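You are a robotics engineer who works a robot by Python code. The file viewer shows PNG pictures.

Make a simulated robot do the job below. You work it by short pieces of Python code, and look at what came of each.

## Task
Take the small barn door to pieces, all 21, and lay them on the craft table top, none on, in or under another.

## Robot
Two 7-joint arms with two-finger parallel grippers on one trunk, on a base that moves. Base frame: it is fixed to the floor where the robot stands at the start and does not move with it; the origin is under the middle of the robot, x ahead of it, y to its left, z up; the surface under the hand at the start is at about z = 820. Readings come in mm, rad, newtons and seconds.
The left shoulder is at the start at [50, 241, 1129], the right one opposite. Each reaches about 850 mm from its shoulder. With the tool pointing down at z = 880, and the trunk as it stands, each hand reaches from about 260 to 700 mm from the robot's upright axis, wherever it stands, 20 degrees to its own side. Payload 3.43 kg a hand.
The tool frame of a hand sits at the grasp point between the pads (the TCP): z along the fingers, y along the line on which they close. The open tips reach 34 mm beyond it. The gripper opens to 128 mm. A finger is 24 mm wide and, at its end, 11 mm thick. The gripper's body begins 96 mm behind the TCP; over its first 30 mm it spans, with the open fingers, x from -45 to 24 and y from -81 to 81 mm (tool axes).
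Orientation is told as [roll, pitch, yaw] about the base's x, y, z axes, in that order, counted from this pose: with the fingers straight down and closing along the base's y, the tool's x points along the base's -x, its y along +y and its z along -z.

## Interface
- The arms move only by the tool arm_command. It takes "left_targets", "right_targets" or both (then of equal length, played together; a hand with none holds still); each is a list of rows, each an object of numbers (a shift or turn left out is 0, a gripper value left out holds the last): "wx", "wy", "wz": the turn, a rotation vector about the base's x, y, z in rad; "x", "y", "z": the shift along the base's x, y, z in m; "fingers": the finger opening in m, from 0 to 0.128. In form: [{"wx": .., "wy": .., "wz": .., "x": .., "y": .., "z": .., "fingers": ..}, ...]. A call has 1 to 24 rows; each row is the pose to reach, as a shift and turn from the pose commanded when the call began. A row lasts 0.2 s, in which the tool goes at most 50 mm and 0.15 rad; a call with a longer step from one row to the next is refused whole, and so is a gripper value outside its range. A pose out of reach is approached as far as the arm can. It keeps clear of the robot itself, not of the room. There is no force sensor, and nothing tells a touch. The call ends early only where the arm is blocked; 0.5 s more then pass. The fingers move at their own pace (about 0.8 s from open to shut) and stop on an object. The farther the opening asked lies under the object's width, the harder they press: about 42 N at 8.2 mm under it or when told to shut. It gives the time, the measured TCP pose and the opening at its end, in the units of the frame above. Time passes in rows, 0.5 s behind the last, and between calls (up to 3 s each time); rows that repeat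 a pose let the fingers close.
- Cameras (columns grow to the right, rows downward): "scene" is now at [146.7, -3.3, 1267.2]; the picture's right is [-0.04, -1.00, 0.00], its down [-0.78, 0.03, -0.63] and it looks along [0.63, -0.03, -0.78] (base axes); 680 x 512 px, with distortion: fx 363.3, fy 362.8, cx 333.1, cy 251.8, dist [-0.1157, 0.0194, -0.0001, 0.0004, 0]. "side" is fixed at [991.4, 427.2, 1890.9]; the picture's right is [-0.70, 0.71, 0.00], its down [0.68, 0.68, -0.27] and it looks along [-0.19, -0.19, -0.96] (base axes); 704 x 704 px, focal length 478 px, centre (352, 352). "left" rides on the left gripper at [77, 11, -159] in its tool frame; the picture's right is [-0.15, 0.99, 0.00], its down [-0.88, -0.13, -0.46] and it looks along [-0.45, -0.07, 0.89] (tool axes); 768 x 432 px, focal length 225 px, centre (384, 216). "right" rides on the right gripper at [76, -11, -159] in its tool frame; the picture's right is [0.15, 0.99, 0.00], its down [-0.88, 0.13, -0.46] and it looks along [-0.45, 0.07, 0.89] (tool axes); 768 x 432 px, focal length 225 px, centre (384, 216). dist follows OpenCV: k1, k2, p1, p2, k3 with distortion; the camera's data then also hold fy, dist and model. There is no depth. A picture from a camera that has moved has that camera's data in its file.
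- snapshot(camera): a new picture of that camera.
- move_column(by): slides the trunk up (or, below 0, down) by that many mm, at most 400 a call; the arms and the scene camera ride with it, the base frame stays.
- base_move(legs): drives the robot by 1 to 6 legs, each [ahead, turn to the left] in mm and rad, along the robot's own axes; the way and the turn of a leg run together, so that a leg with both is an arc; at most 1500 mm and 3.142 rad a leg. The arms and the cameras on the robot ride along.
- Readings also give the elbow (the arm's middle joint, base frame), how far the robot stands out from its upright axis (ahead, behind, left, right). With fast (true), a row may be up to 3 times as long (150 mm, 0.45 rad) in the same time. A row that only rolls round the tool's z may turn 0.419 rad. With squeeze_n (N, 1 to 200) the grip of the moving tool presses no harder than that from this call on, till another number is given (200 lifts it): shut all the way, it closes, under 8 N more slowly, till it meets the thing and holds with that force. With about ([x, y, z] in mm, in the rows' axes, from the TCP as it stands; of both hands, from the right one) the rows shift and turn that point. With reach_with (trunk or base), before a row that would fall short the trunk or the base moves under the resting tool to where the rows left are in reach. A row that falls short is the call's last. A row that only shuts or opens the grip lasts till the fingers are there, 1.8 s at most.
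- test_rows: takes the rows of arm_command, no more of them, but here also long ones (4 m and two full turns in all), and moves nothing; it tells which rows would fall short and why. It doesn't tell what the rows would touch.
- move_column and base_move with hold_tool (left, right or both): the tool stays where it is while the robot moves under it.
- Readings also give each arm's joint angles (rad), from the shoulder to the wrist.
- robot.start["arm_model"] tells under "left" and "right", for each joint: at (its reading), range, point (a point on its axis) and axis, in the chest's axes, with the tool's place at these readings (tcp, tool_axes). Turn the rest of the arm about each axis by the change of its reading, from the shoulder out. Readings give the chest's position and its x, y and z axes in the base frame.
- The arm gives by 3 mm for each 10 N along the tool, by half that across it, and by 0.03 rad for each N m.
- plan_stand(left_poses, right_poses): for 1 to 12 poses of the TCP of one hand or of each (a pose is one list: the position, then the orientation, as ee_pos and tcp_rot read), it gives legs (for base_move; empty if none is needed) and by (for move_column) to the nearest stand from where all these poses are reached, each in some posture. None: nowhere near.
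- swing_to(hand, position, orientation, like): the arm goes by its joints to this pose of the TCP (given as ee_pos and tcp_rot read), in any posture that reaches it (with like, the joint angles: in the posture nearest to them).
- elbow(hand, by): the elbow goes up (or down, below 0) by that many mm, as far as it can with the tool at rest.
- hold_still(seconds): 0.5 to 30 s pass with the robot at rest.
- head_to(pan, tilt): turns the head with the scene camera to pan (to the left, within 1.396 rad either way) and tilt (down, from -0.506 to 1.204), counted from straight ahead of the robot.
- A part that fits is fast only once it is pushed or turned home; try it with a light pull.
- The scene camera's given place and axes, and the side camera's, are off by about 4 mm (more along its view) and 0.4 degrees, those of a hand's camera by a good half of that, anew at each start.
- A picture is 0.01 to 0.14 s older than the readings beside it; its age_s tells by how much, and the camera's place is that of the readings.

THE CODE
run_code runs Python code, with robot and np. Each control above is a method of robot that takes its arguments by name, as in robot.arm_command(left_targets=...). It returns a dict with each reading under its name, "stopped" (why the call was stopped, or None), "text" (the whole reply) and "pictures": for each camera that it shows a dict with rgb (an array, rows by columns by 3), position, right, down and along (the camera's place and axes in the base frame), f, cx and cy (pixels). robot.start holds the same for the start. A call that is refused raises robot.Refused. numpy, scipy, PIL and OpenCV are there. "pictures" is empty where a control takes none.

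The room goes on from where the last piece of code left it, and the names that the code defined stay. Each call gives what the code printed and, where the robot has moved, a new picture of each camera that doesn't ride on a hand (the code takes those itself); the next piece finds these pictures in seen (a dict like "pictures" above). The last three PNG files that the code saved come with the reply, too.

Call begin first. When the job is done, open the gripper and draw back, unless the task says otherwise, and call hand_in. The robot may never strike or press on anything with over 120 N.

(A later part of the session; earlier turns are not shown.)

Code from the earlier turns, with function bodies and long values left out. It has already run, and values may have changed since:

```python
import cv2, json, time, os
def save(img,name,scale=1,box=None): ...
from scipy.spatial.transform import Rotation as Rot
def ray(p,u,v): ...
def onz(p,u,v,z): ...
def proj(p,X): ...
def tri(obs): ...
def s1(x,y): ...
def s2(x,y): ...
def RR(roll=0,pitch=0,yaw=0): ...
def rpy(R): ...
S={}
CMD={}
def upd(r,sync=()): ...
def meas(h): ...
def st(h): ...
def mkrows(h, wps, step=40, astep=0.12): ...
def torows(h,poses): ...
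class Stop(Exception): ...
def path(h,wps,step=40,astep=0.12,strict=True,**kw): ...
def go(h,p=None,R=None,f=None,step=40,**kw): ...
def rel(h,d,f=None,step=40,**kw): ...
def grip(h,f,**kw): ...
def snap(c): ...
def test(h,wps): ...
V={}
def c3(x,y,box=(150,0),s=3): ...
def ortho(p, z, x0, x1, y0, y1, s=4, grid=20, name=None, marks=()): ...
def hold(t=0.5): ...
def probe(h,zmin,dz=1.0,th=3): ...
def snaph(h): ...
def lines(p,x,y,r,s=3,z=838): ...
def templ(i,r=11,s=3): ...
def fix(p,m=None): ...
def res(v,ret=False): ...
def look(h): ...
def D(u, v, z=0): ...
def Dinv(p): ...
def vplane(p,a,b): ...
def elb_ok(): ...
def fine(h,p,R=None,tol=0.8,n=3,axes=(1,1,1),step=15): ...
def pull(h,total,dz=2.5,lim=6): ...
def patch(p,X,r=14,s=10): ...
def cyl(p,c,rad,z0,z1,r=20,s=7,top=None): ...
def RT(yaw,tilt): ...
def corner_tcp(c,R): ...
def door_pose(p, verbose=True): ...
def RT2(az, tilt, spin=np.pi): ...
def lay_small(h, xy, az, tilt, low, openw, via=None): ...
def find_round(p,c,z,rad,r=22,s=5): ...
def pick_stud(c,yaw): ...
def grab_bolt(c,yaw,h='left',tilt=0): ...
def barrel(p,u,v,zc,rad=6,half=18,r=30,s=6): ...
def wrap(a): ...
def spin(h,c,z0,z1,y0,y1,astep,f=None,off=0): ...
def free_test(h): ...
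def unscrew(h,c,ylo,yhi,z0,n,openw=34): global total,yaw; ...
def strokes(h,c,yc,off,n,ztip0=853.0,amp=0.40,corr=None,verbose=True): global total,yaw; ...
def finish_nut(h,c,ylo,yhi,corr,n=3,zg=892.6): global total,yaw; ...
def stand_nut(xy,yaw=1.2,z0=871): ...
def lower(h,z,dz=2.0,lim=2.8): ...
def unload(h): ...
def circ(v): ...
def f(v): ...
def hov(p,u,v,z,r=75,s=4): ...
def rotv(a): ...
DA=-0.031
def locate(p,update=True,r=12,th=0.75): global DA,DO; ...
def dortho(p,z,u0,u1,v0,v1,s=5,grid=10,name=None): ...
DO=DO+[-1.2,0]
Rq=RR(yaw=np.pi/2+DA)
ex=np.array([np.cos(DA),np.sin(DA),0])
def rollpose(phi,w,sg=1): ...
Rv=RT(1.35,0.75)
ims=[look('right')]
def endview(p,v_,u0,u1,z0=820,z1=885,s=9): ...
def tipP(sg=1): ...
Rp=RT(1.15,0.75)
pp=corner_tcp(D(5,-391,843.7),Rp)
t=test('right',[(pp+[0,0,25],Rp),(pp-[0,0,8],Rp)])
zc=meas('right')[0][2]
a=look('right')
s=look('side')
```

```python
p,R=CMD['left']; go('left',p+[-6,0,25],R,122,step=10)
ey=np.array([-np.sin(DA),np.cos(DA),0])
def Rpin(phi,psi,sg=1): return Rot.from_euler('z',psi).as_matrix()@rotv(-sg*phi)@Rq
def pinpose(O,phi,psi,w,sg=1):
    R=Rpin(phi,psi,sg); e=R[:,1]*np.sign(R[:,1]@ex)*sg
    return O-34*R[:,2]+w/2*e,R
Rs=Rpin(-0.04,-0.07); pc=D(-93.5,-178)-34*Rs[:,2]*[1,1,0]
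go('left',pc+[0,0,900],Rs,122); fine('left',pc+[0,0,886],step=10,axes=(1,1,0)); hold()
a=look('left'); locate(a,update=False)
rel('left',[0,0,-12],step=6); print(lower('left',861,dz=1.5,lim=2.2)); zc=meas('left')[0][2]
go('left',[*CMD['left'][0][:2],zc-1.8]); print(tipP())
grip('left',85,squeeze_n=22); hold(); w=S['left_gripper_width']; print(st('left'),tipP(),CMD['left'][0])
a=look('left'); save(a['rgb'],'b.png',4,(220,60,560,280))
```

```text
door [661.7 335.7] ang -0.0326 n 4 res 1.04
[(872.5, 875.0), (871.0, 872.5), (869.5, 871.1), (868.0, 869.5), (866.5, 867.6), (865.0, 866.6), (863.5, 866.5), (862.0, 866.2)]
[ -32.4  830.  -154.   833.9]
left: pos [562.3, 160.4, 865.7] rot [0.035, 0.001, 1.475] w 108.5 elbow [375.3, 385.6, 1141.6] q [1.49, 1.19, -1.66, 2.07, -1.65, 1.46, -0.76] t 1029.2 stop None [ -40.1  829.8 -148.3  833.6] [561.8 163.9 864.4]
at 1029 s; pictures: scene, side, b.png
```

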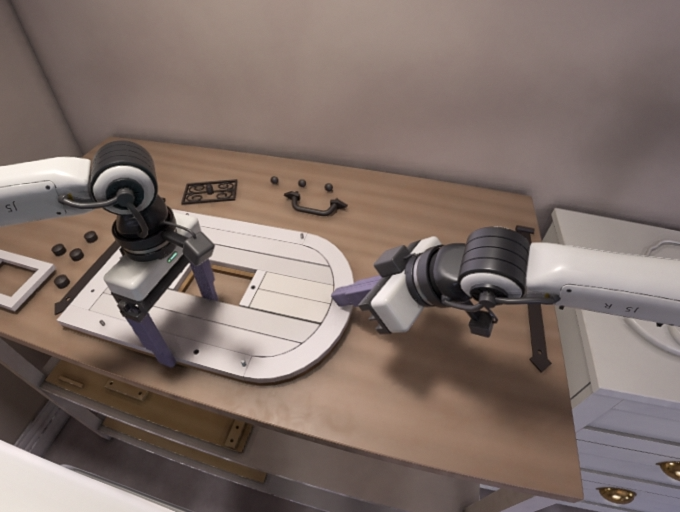

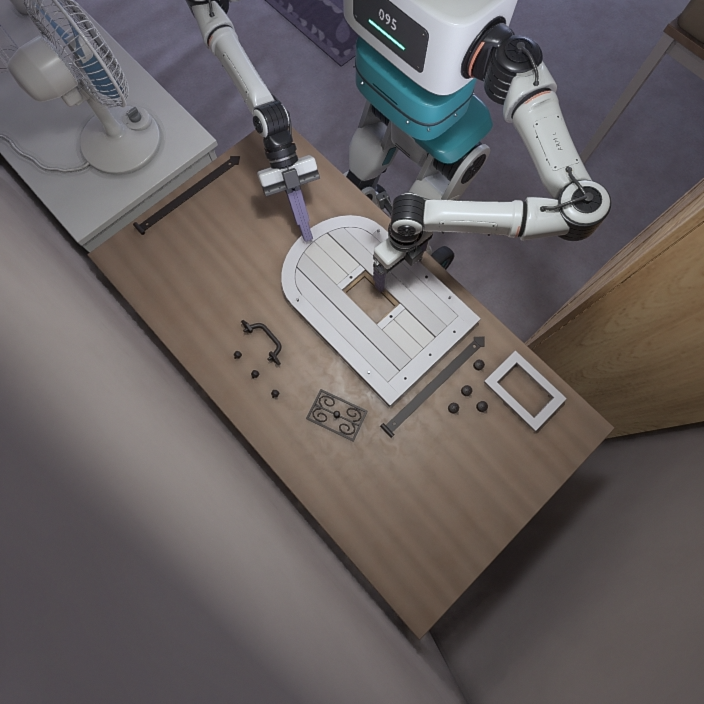

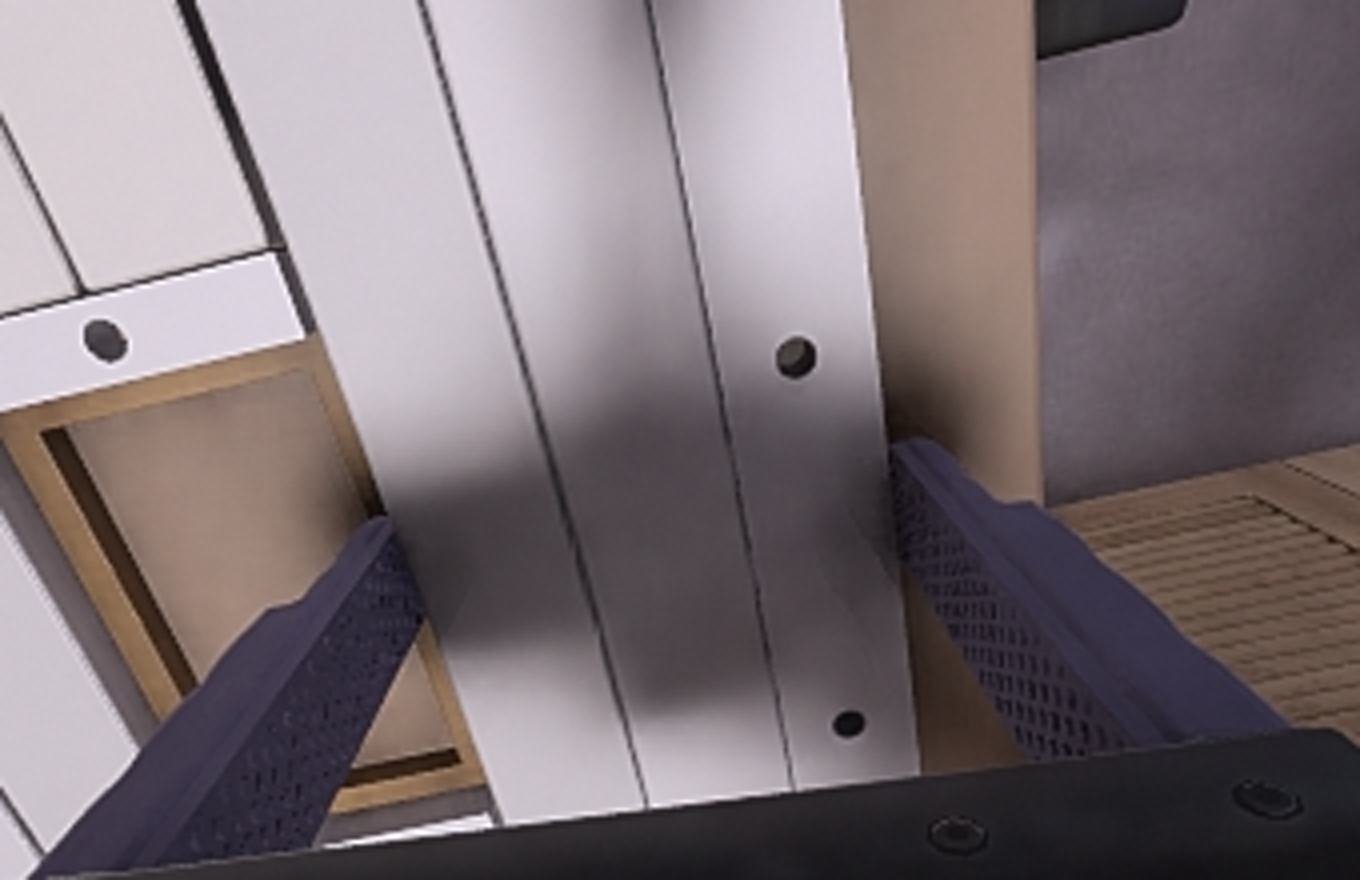

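```python
p,R=CMD['left']; e=R[:,1]*np.sign(R[:,1]@ex); Ot=p+34*R[:,2]-w/2*e
Ot+=ex*(Dinv(meas('left')[0])[0]-Dinv(p)[0]-0.4)
def rollto(ph0,ph1,ps0,ps1,w0,w1,sg=1,d=0.02):
    n=int(np.ceil(max(abs(ph1-ph0),abs(ps1-ps0))/d))
    return path('left',[(*pinpose(Ot,ph0+(ph1-ph0)*i/n,ps0+(ps1-ps0)*i/n,w0+(w1-w0)*i/n,sg),None) for i in range(1,n+1)])
rollto(-0.04,0.18,-0.07,-0.07,w,w+1.5); print(tipP(),S['left_gripper_width']); w=S['left_gripper_width']; a1=look('right')
rollto(0.18,0.265,-0.07,-0.07,w,w); print(tipP(),S['left_gripper_width']); w=S['left_gripper_width']
a=look('right'); save(np.hstack([endview(a1,-367,-110,-20,s=8),endview(a,-367,-110,-20,s=8)]),'a.png')
s=look('side'); save(s['rgb'],'b.png',8,(310,205,480,350))
```

```text
[ -39.7  853.8 -147.1  834. ] 109.4
[ -43.5  862.6 -148.4  834.1] 108.8
at 1036 s; pictures: scene, side, a.png, b.png
```

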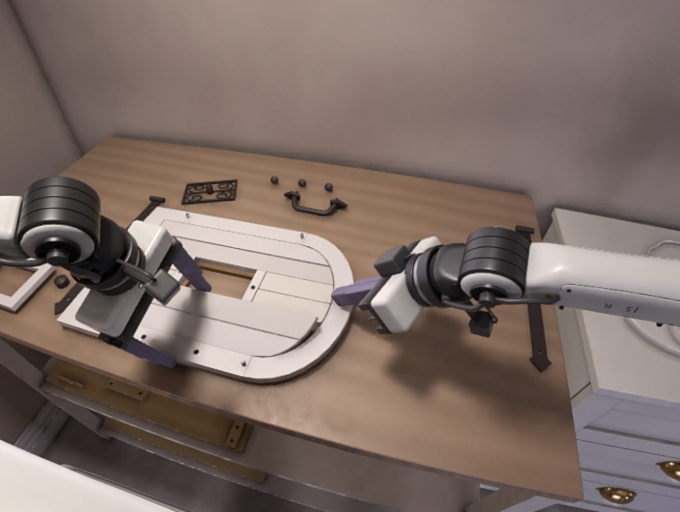

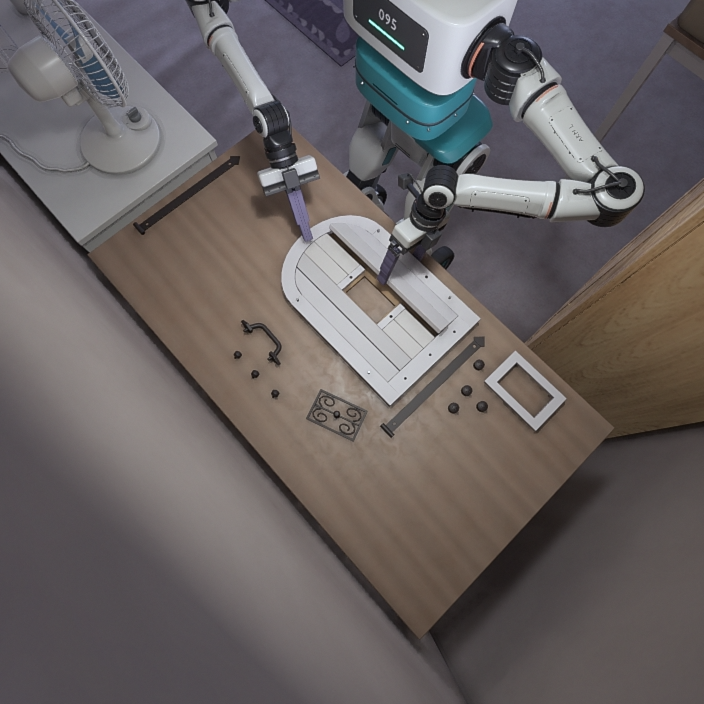

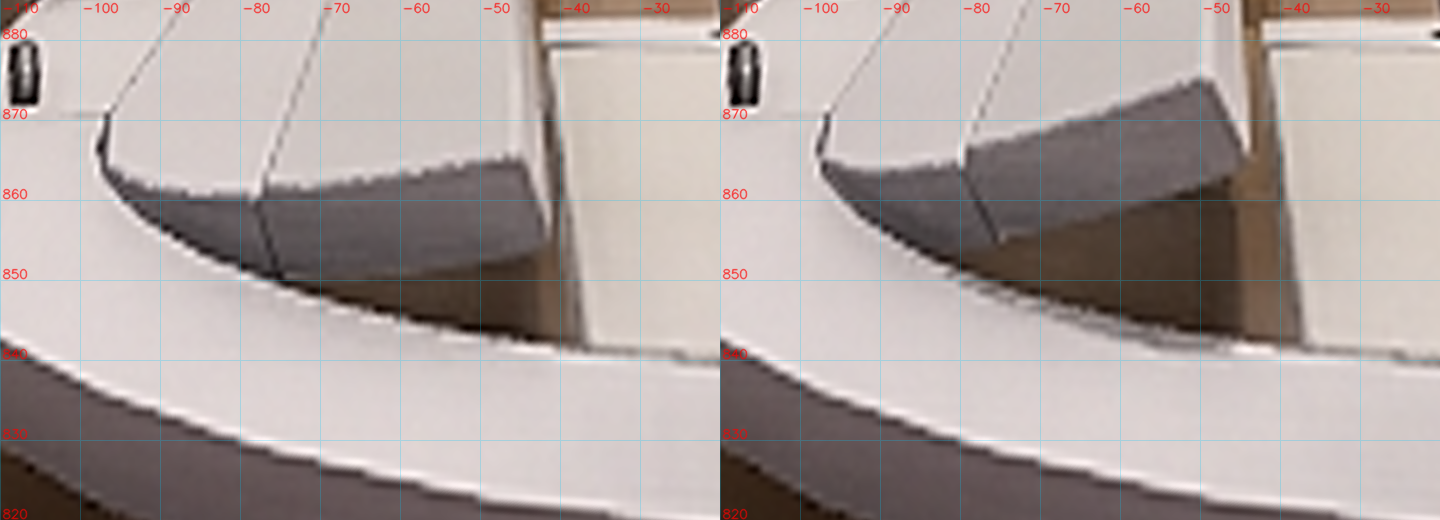

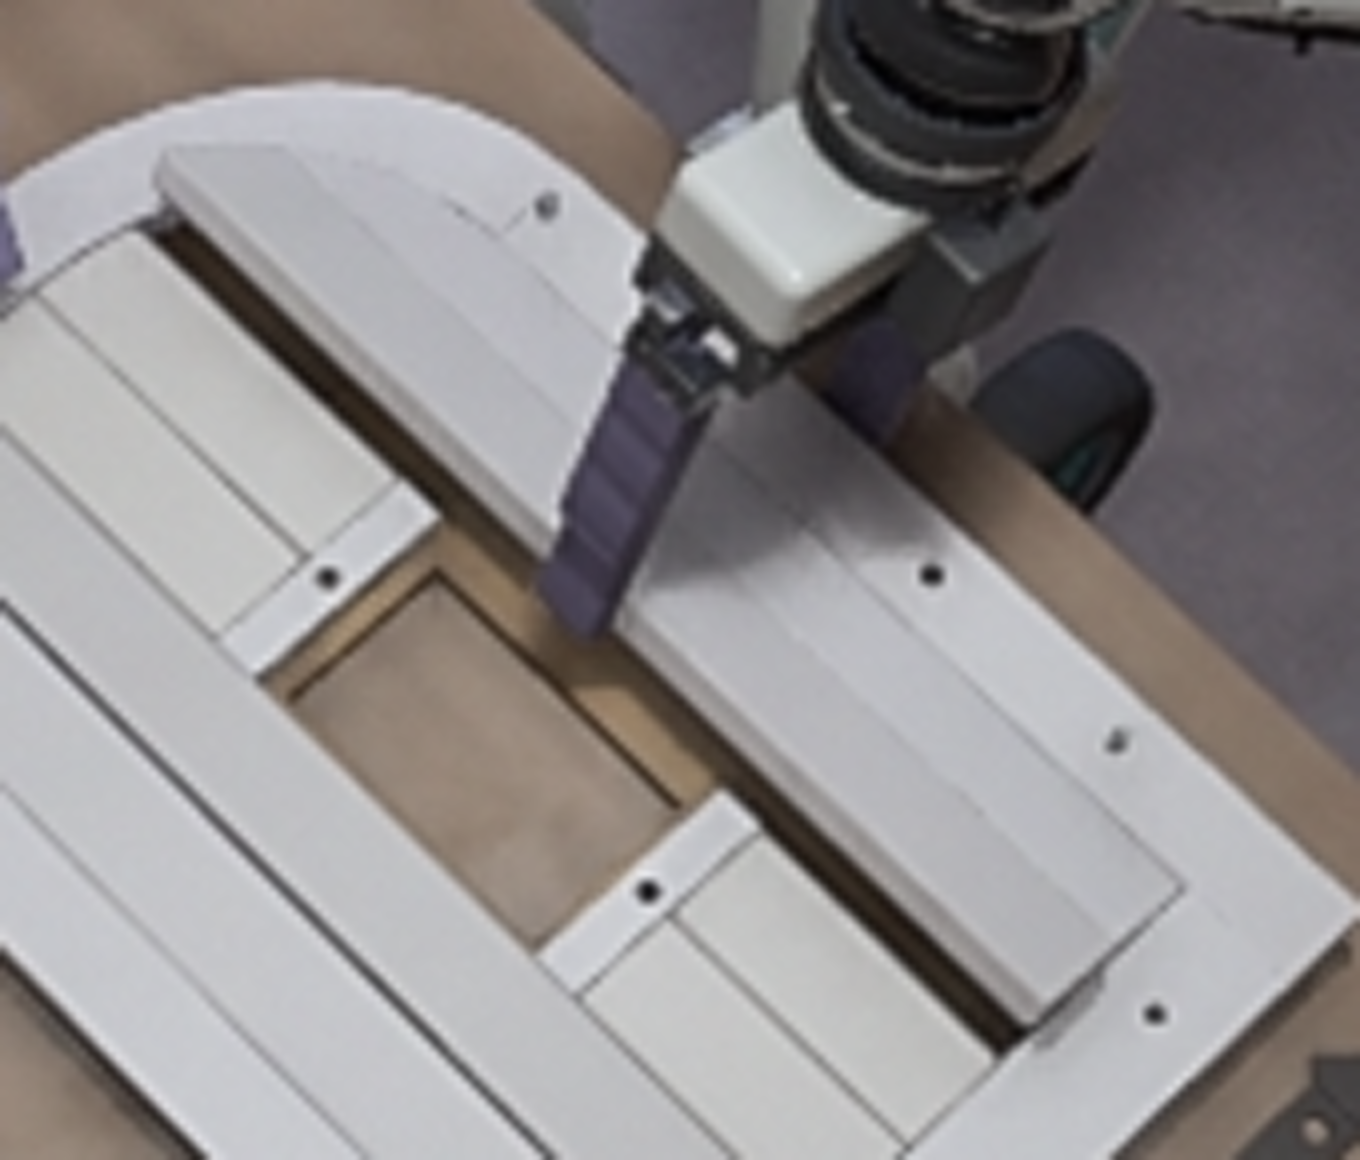

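```python
s0_=look('side')
rollto(0.265,0.265,-0.07,0.0,w,w-1.5,d=0.018); print(tipP(),S['left_gripper_width'],S['left_tcp_rot']); w=S['left_gripper_width']; a1=look('right'); s1_=look('side')
if w>103:
    rollto(0.265,0.265,0.0,0.09,w,w+2,d=0.018); print(tipP(),S['left_gripper_width'],S['left_tcp_rot']); w=S['left_gripper_width']
a=look('right'); save(np.hstack([endview(a1,-367,-110,-20,s=8),endview(a,-367,-110,-20,s=8)]),'a.png')
s=look('side'); save(s['rgb'],'b.png',8,(310,205,480,350))
```

```text
[ -44.2  864.8 -147.   836.5] 106.6 [-0.269, 0.003, 1.532]
[ -44.   864.7 -147.2  836.3] 107.1 [-0.268, 0.002, 1.579]
at 1042 s; pictures: scene, side, a.png, b.png
```

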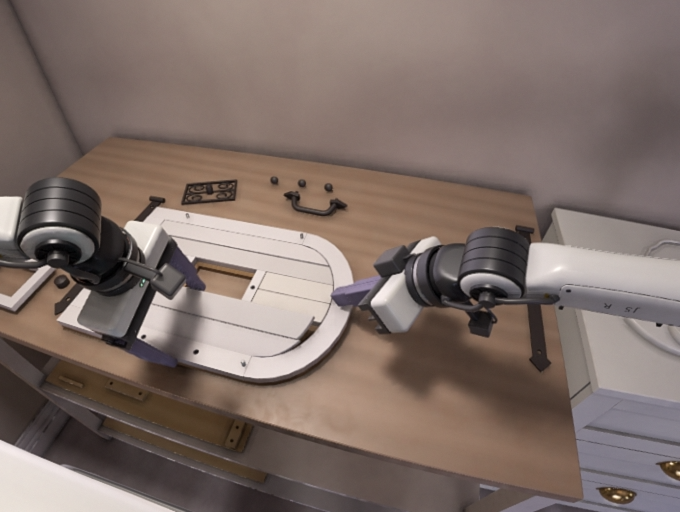

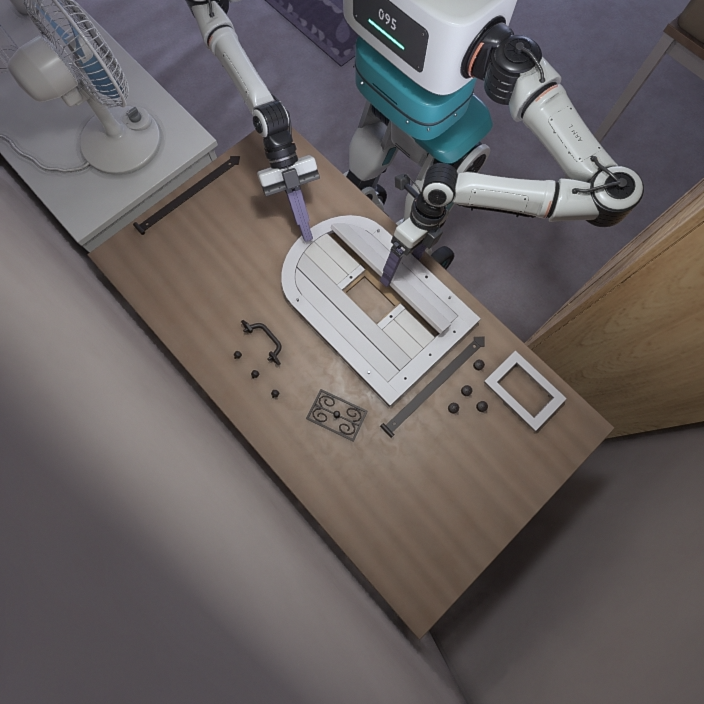

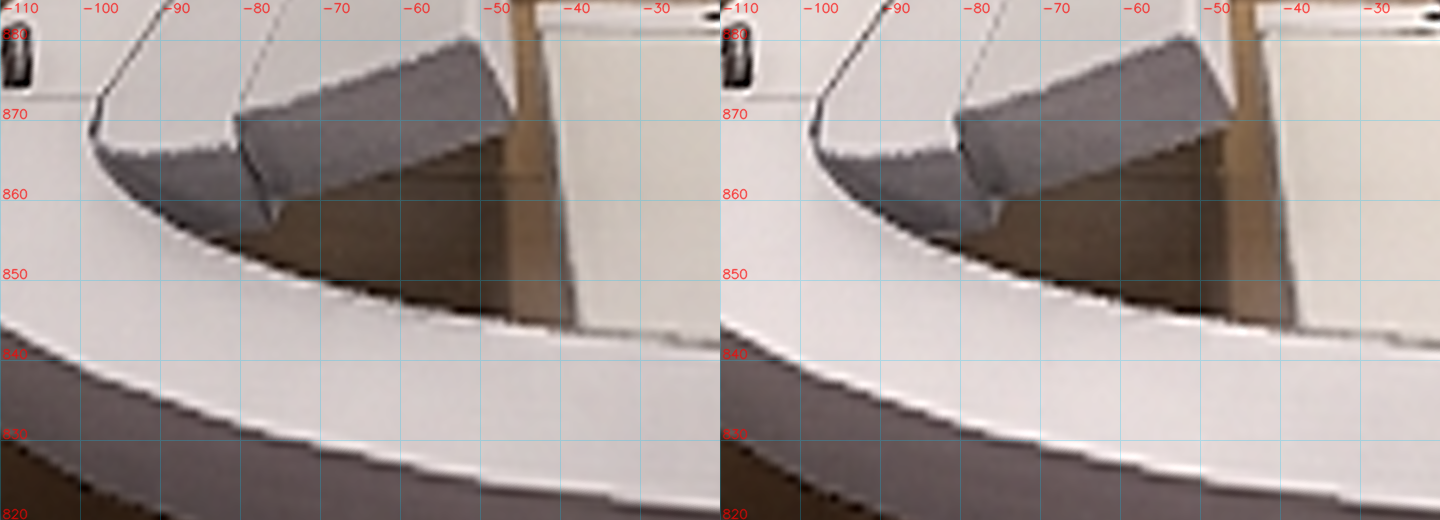

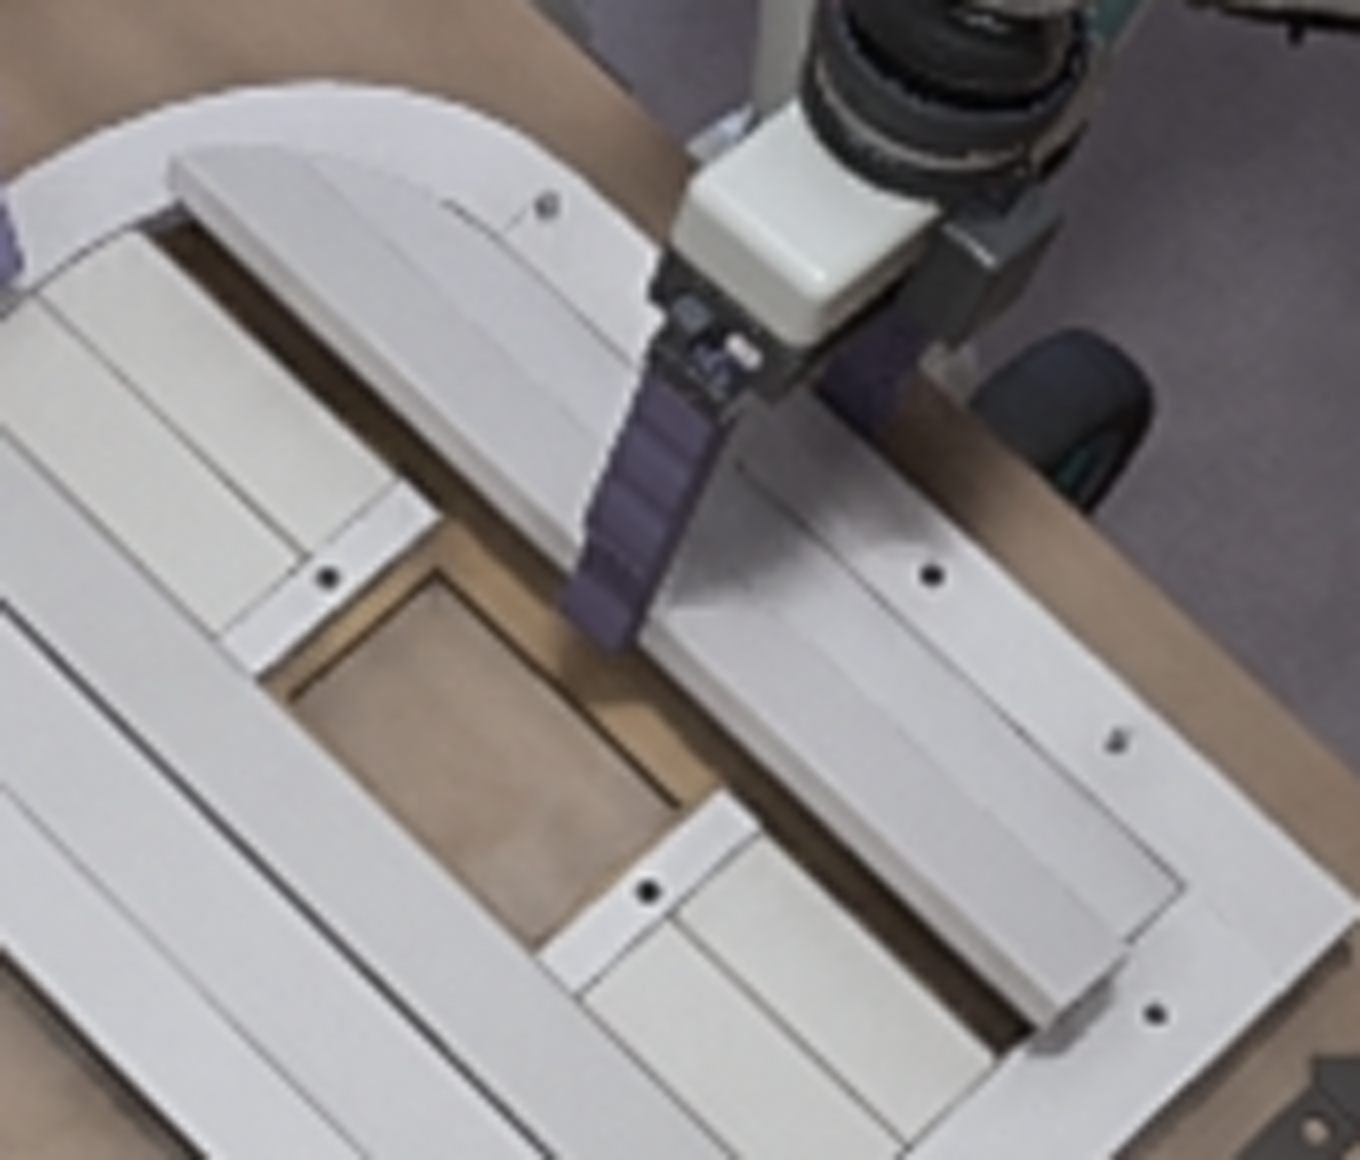

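```python
ims=[s]
for a_,b_ in((0.09,0.13),(0.13,0.17)):
    rollto(0.265,0.265,a_,b_,w,w+1,d=0.014); print(tipP(),S['left_gripper_width'],S['left_tcp_rot'],round(np.pi/2+DA+b_-S['left_tcp_rot'][2],3)); w=S['left_gripper_width']; ims.append(look('side')); psi=b_
    if w<103 or np.pi/2+DA+b_-S['left_tcp_rot'][2]>0.07: break
save(np.hstack([dortho(q,860,-125,-20,-40,40,6) for q in [s0_]+ims]),'a.png')
a=look('right'); save(endview(a,-367,-110,-20,s=8),'b.png')
```

```text
[ -43.9  865.9 -147.5  836.7] 107.9 [-0.274, -0.001, 1.62] 0.051
[ -44.1  865.5 -148.1  836.6] 108.5 [-0.27, -0.004, 1.649] 0.062
at 1047 s; pictures: scene, side, a.png, b.png
```

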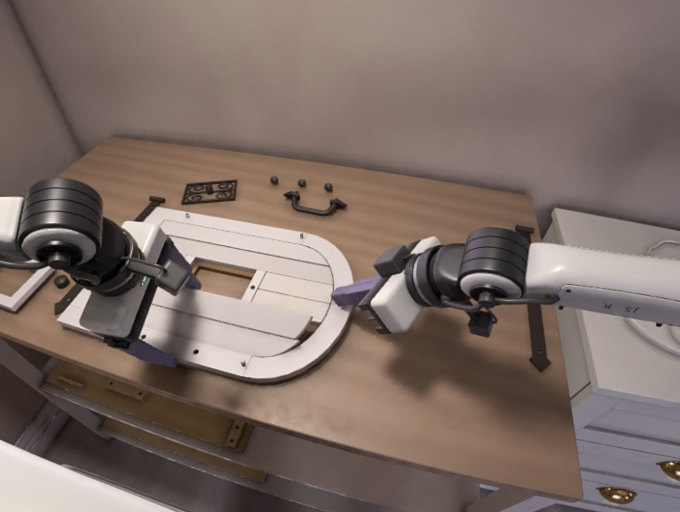

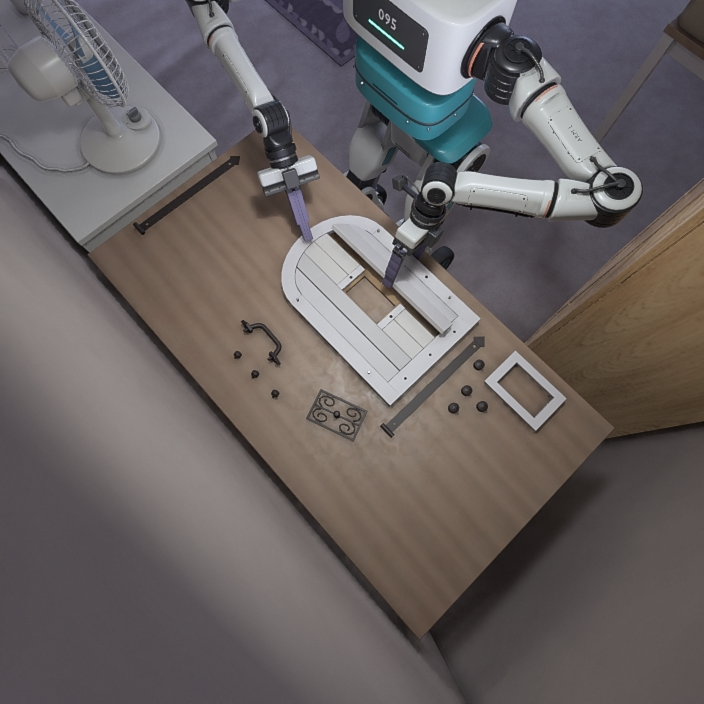

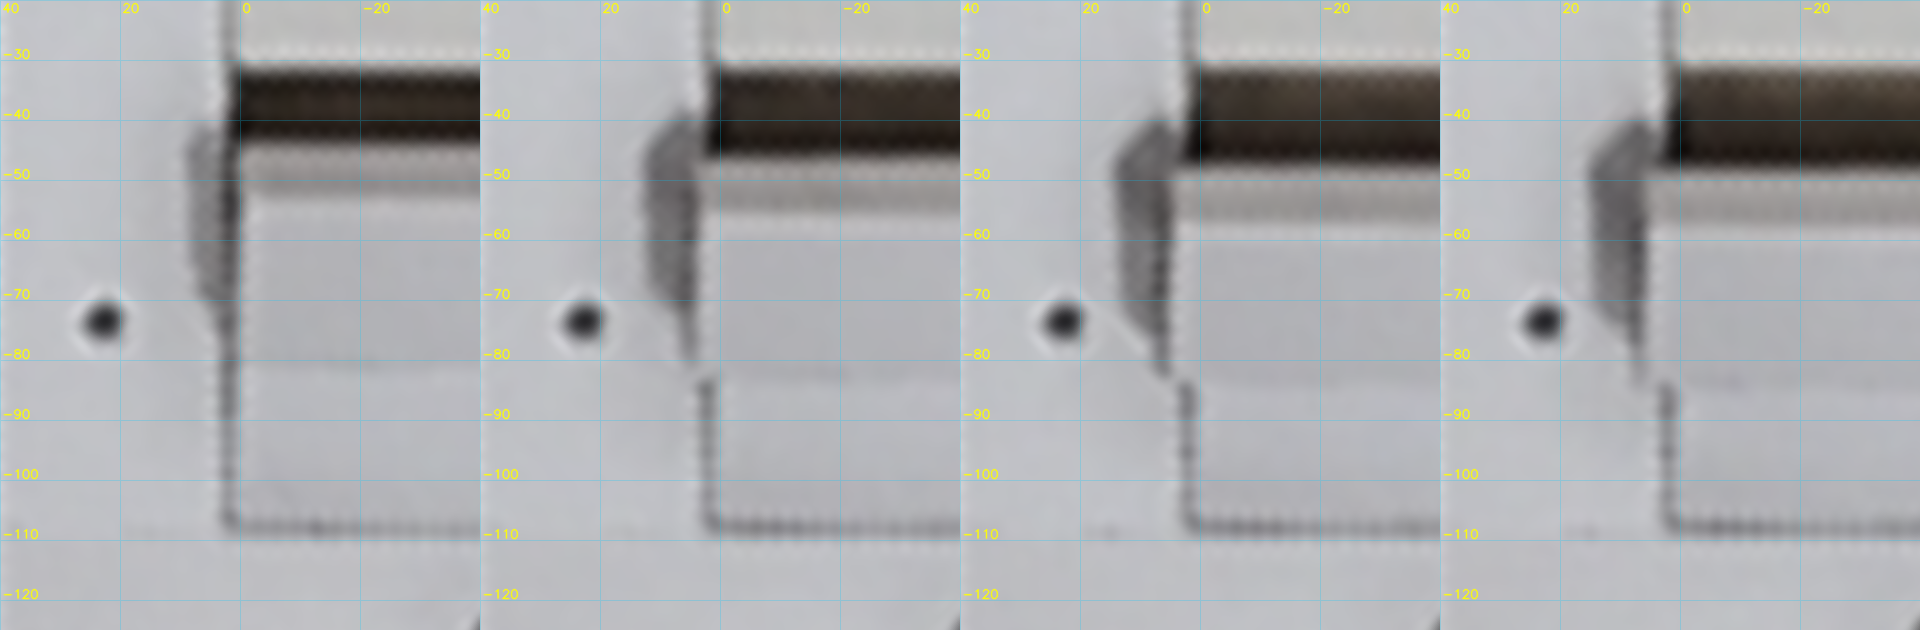

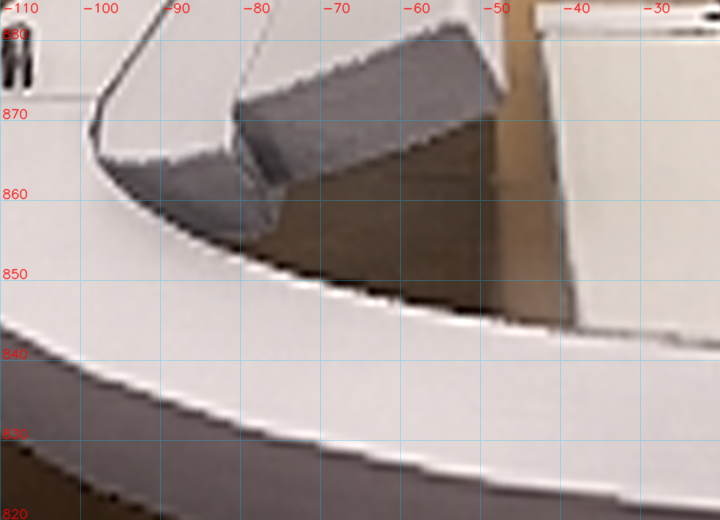

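```python
rollto(0.265,0.265,0.17,0.135,w,w,d=0.018); print(tipP(),S['left_gripper_width'],S['left_tcp_rot'])
ims=[]
for a_,b_ in((0.265,0.2),(0.2,0.14),(0.14,0.09)):
    rollto(a_,b_,0.135,0.135,w,w+0.7,d=0.015); w=S['left_gripper_width']; print(tipP(),w,S['left_tcp_rot']); ims.append(look('right'))
    if w<103: break
save(np.hstack([endview(q,-367,-110,-25,s=6) for q in ims]),'a.png')
s=look('side'); save(s['rgb'],'b.png',8,(310,205,480,350))
```

```text
[ -44.1  865.9 -147.9  837. ] 108.4 [-0.27, -0.001, 1.652]
[ -59.2  851.7 -145.   835.8] 87.9 [-0.181, -0.007, 1.669]
at 1052 s; pictures: scene, side, a.png, b.png
```

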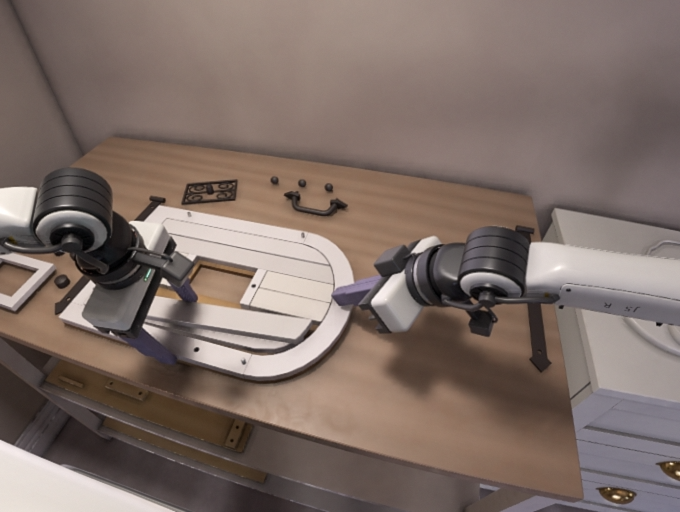

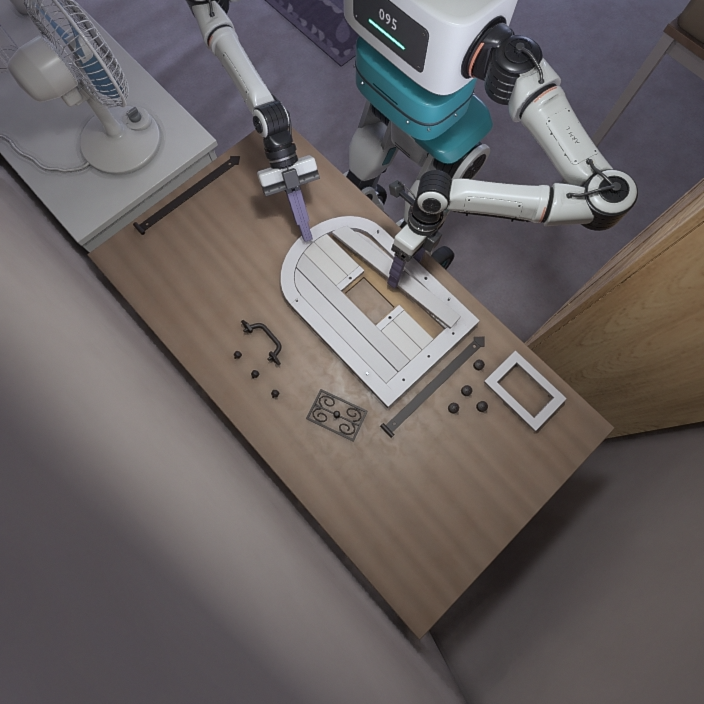

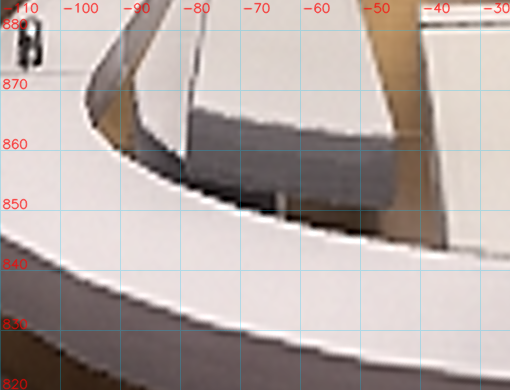

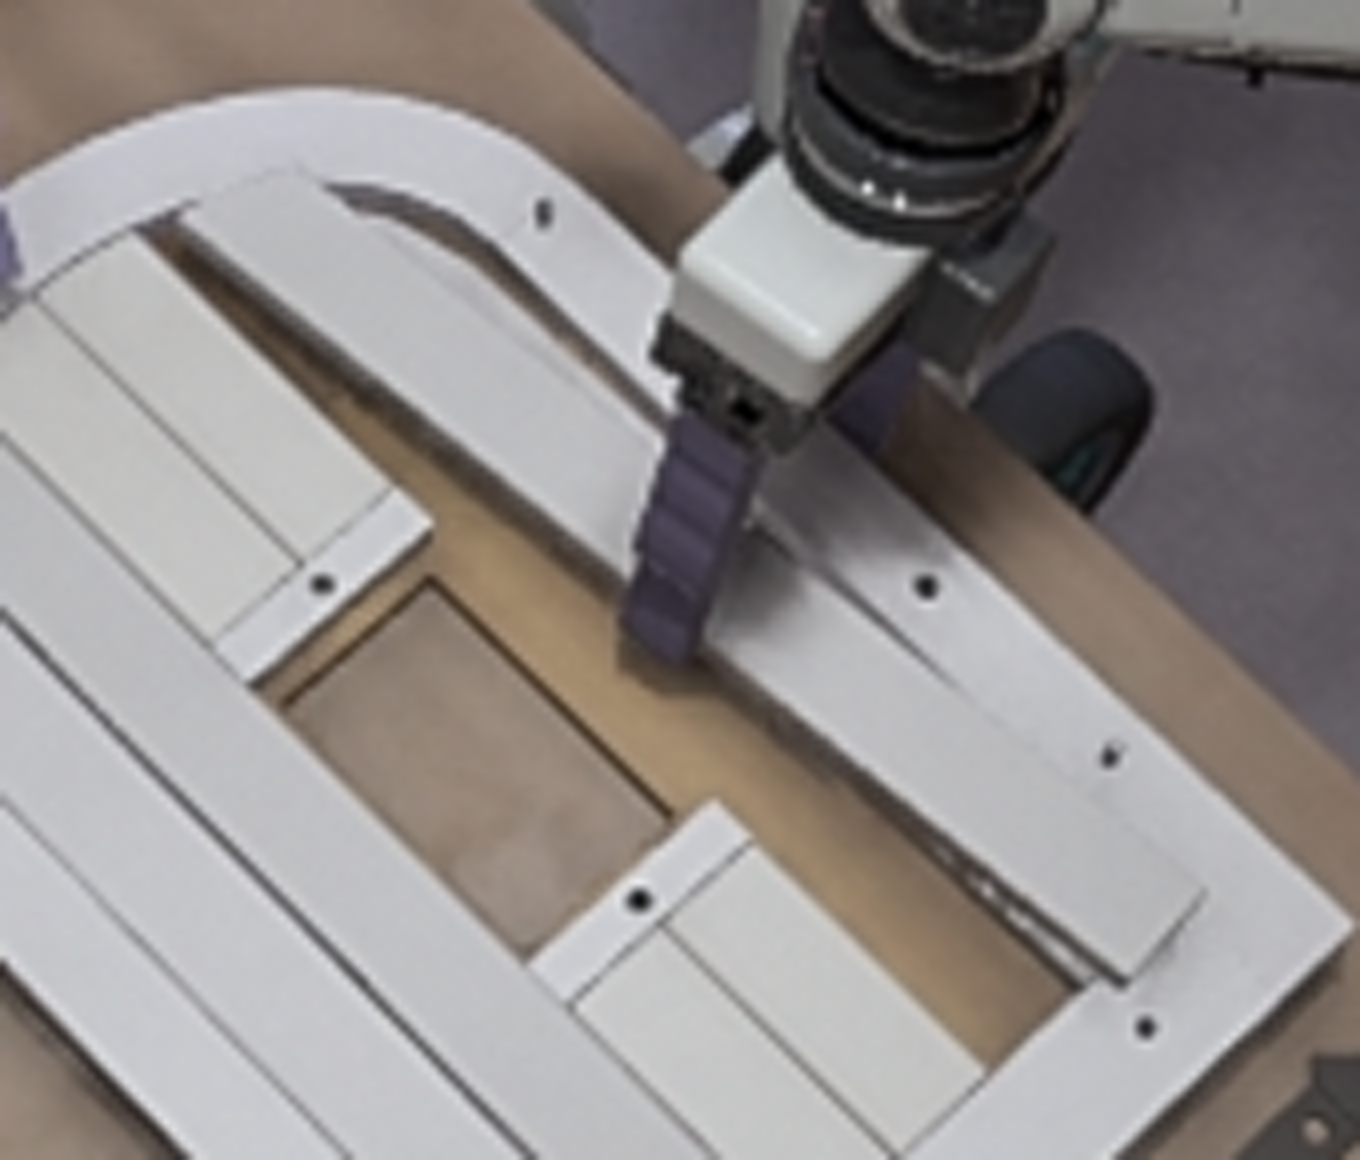

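```python
grip('left',112); rel('left',[0,0,45],step=12)
rel('right',[0,0,15],step=10); path('right',[(pp+[-10,-60,60],Rp,None),((620,-220,1000),RT(0.5,0.3),None),((620,-300,1010),RR(),None)],step=35)
go('left',D(-70,-90,975),RR(yaw=np.pi/2+DA),128); hold(); a=look('left'); locate(a)
dortho(a,857.7,-160,0,-400,50,3,name='a.png'); V['p2']=a
go('left',D(-20,-175,985),RR(yaw=0.1),128); hold(); a=look('left'); locate(a,update=False)
dortho(a,857.7,-160,0,-400,50,3,name='b.png');
```

```text
door [667.4 335.5] ang -0.0446 n 6 res 0.65
door [667.4 336.6] ang -0.0438 n 6 res 0.73
at 1063 s; pictures: scene, side, a.png, b.png
```

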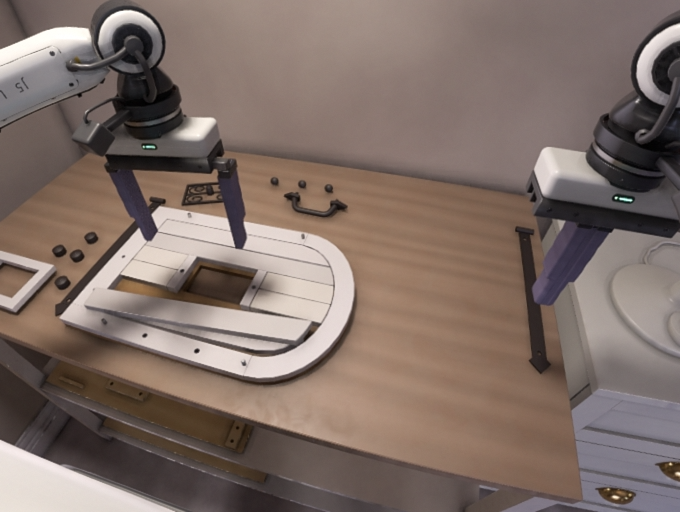

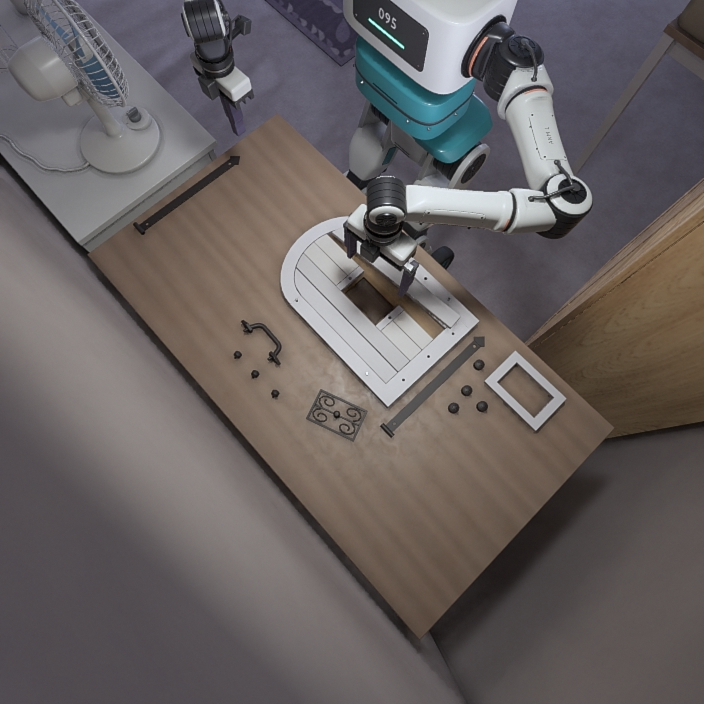

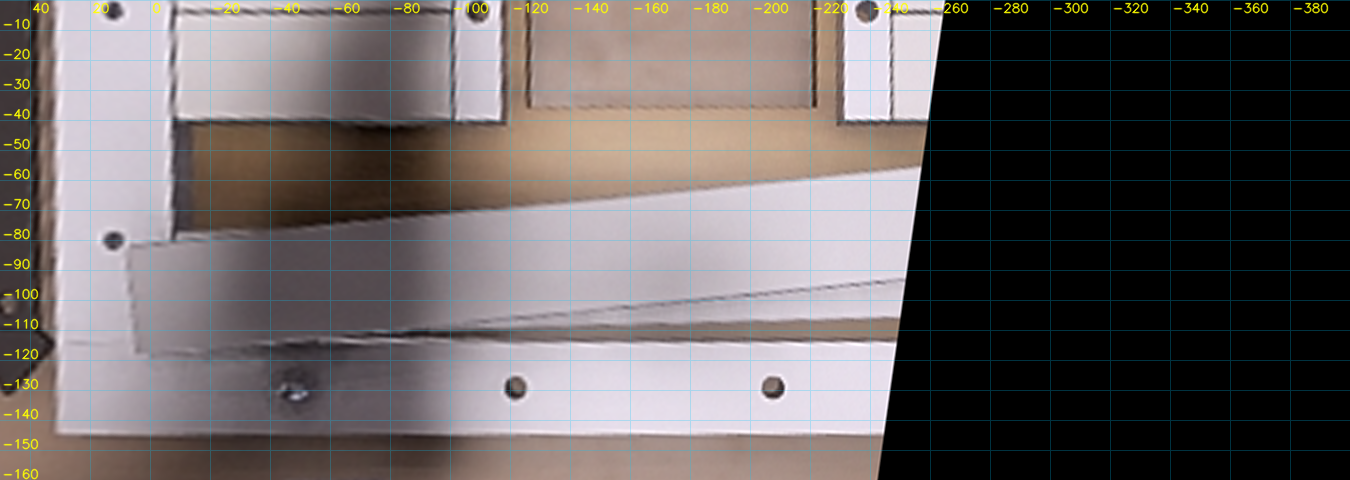

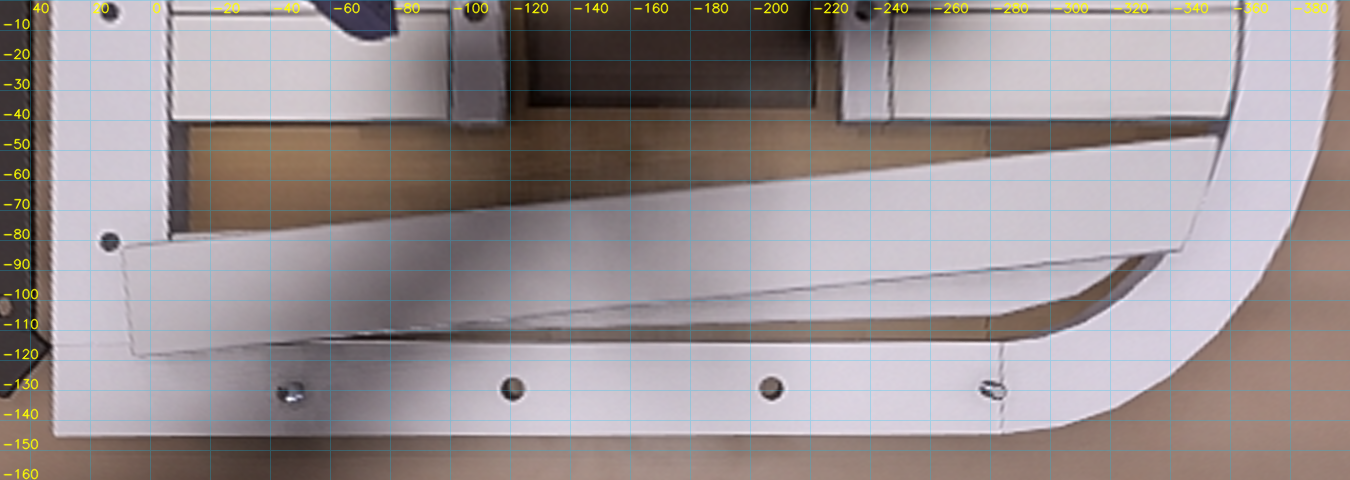

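```python
print(CMD, DO, DA)
p=look('scene'); save(p['rgb'],'scene.png',2)
p2=look('side'); save(p2['rgb'],'side.png',2)
pl=look('left'); save(pl['rgb'],'left.png',2)
```

```text
{'left': (array([639.6, 161.6, 985. ]), array([[-1. , -0.1, -0. ],
       [-0.1,  1. , -0. ],
       [ 0. ,  0. , -1. ]])), 'right': (array([ 620., -300., 1010.]), array([[-1.,  0.,  0.],
       [-0.,  1.,  0.],
       [-0., -0., -1.]]))} [667.4 335.5] -0.044564654002121756
at 1063 s; pictures: scene.png, side.png, left.png
```

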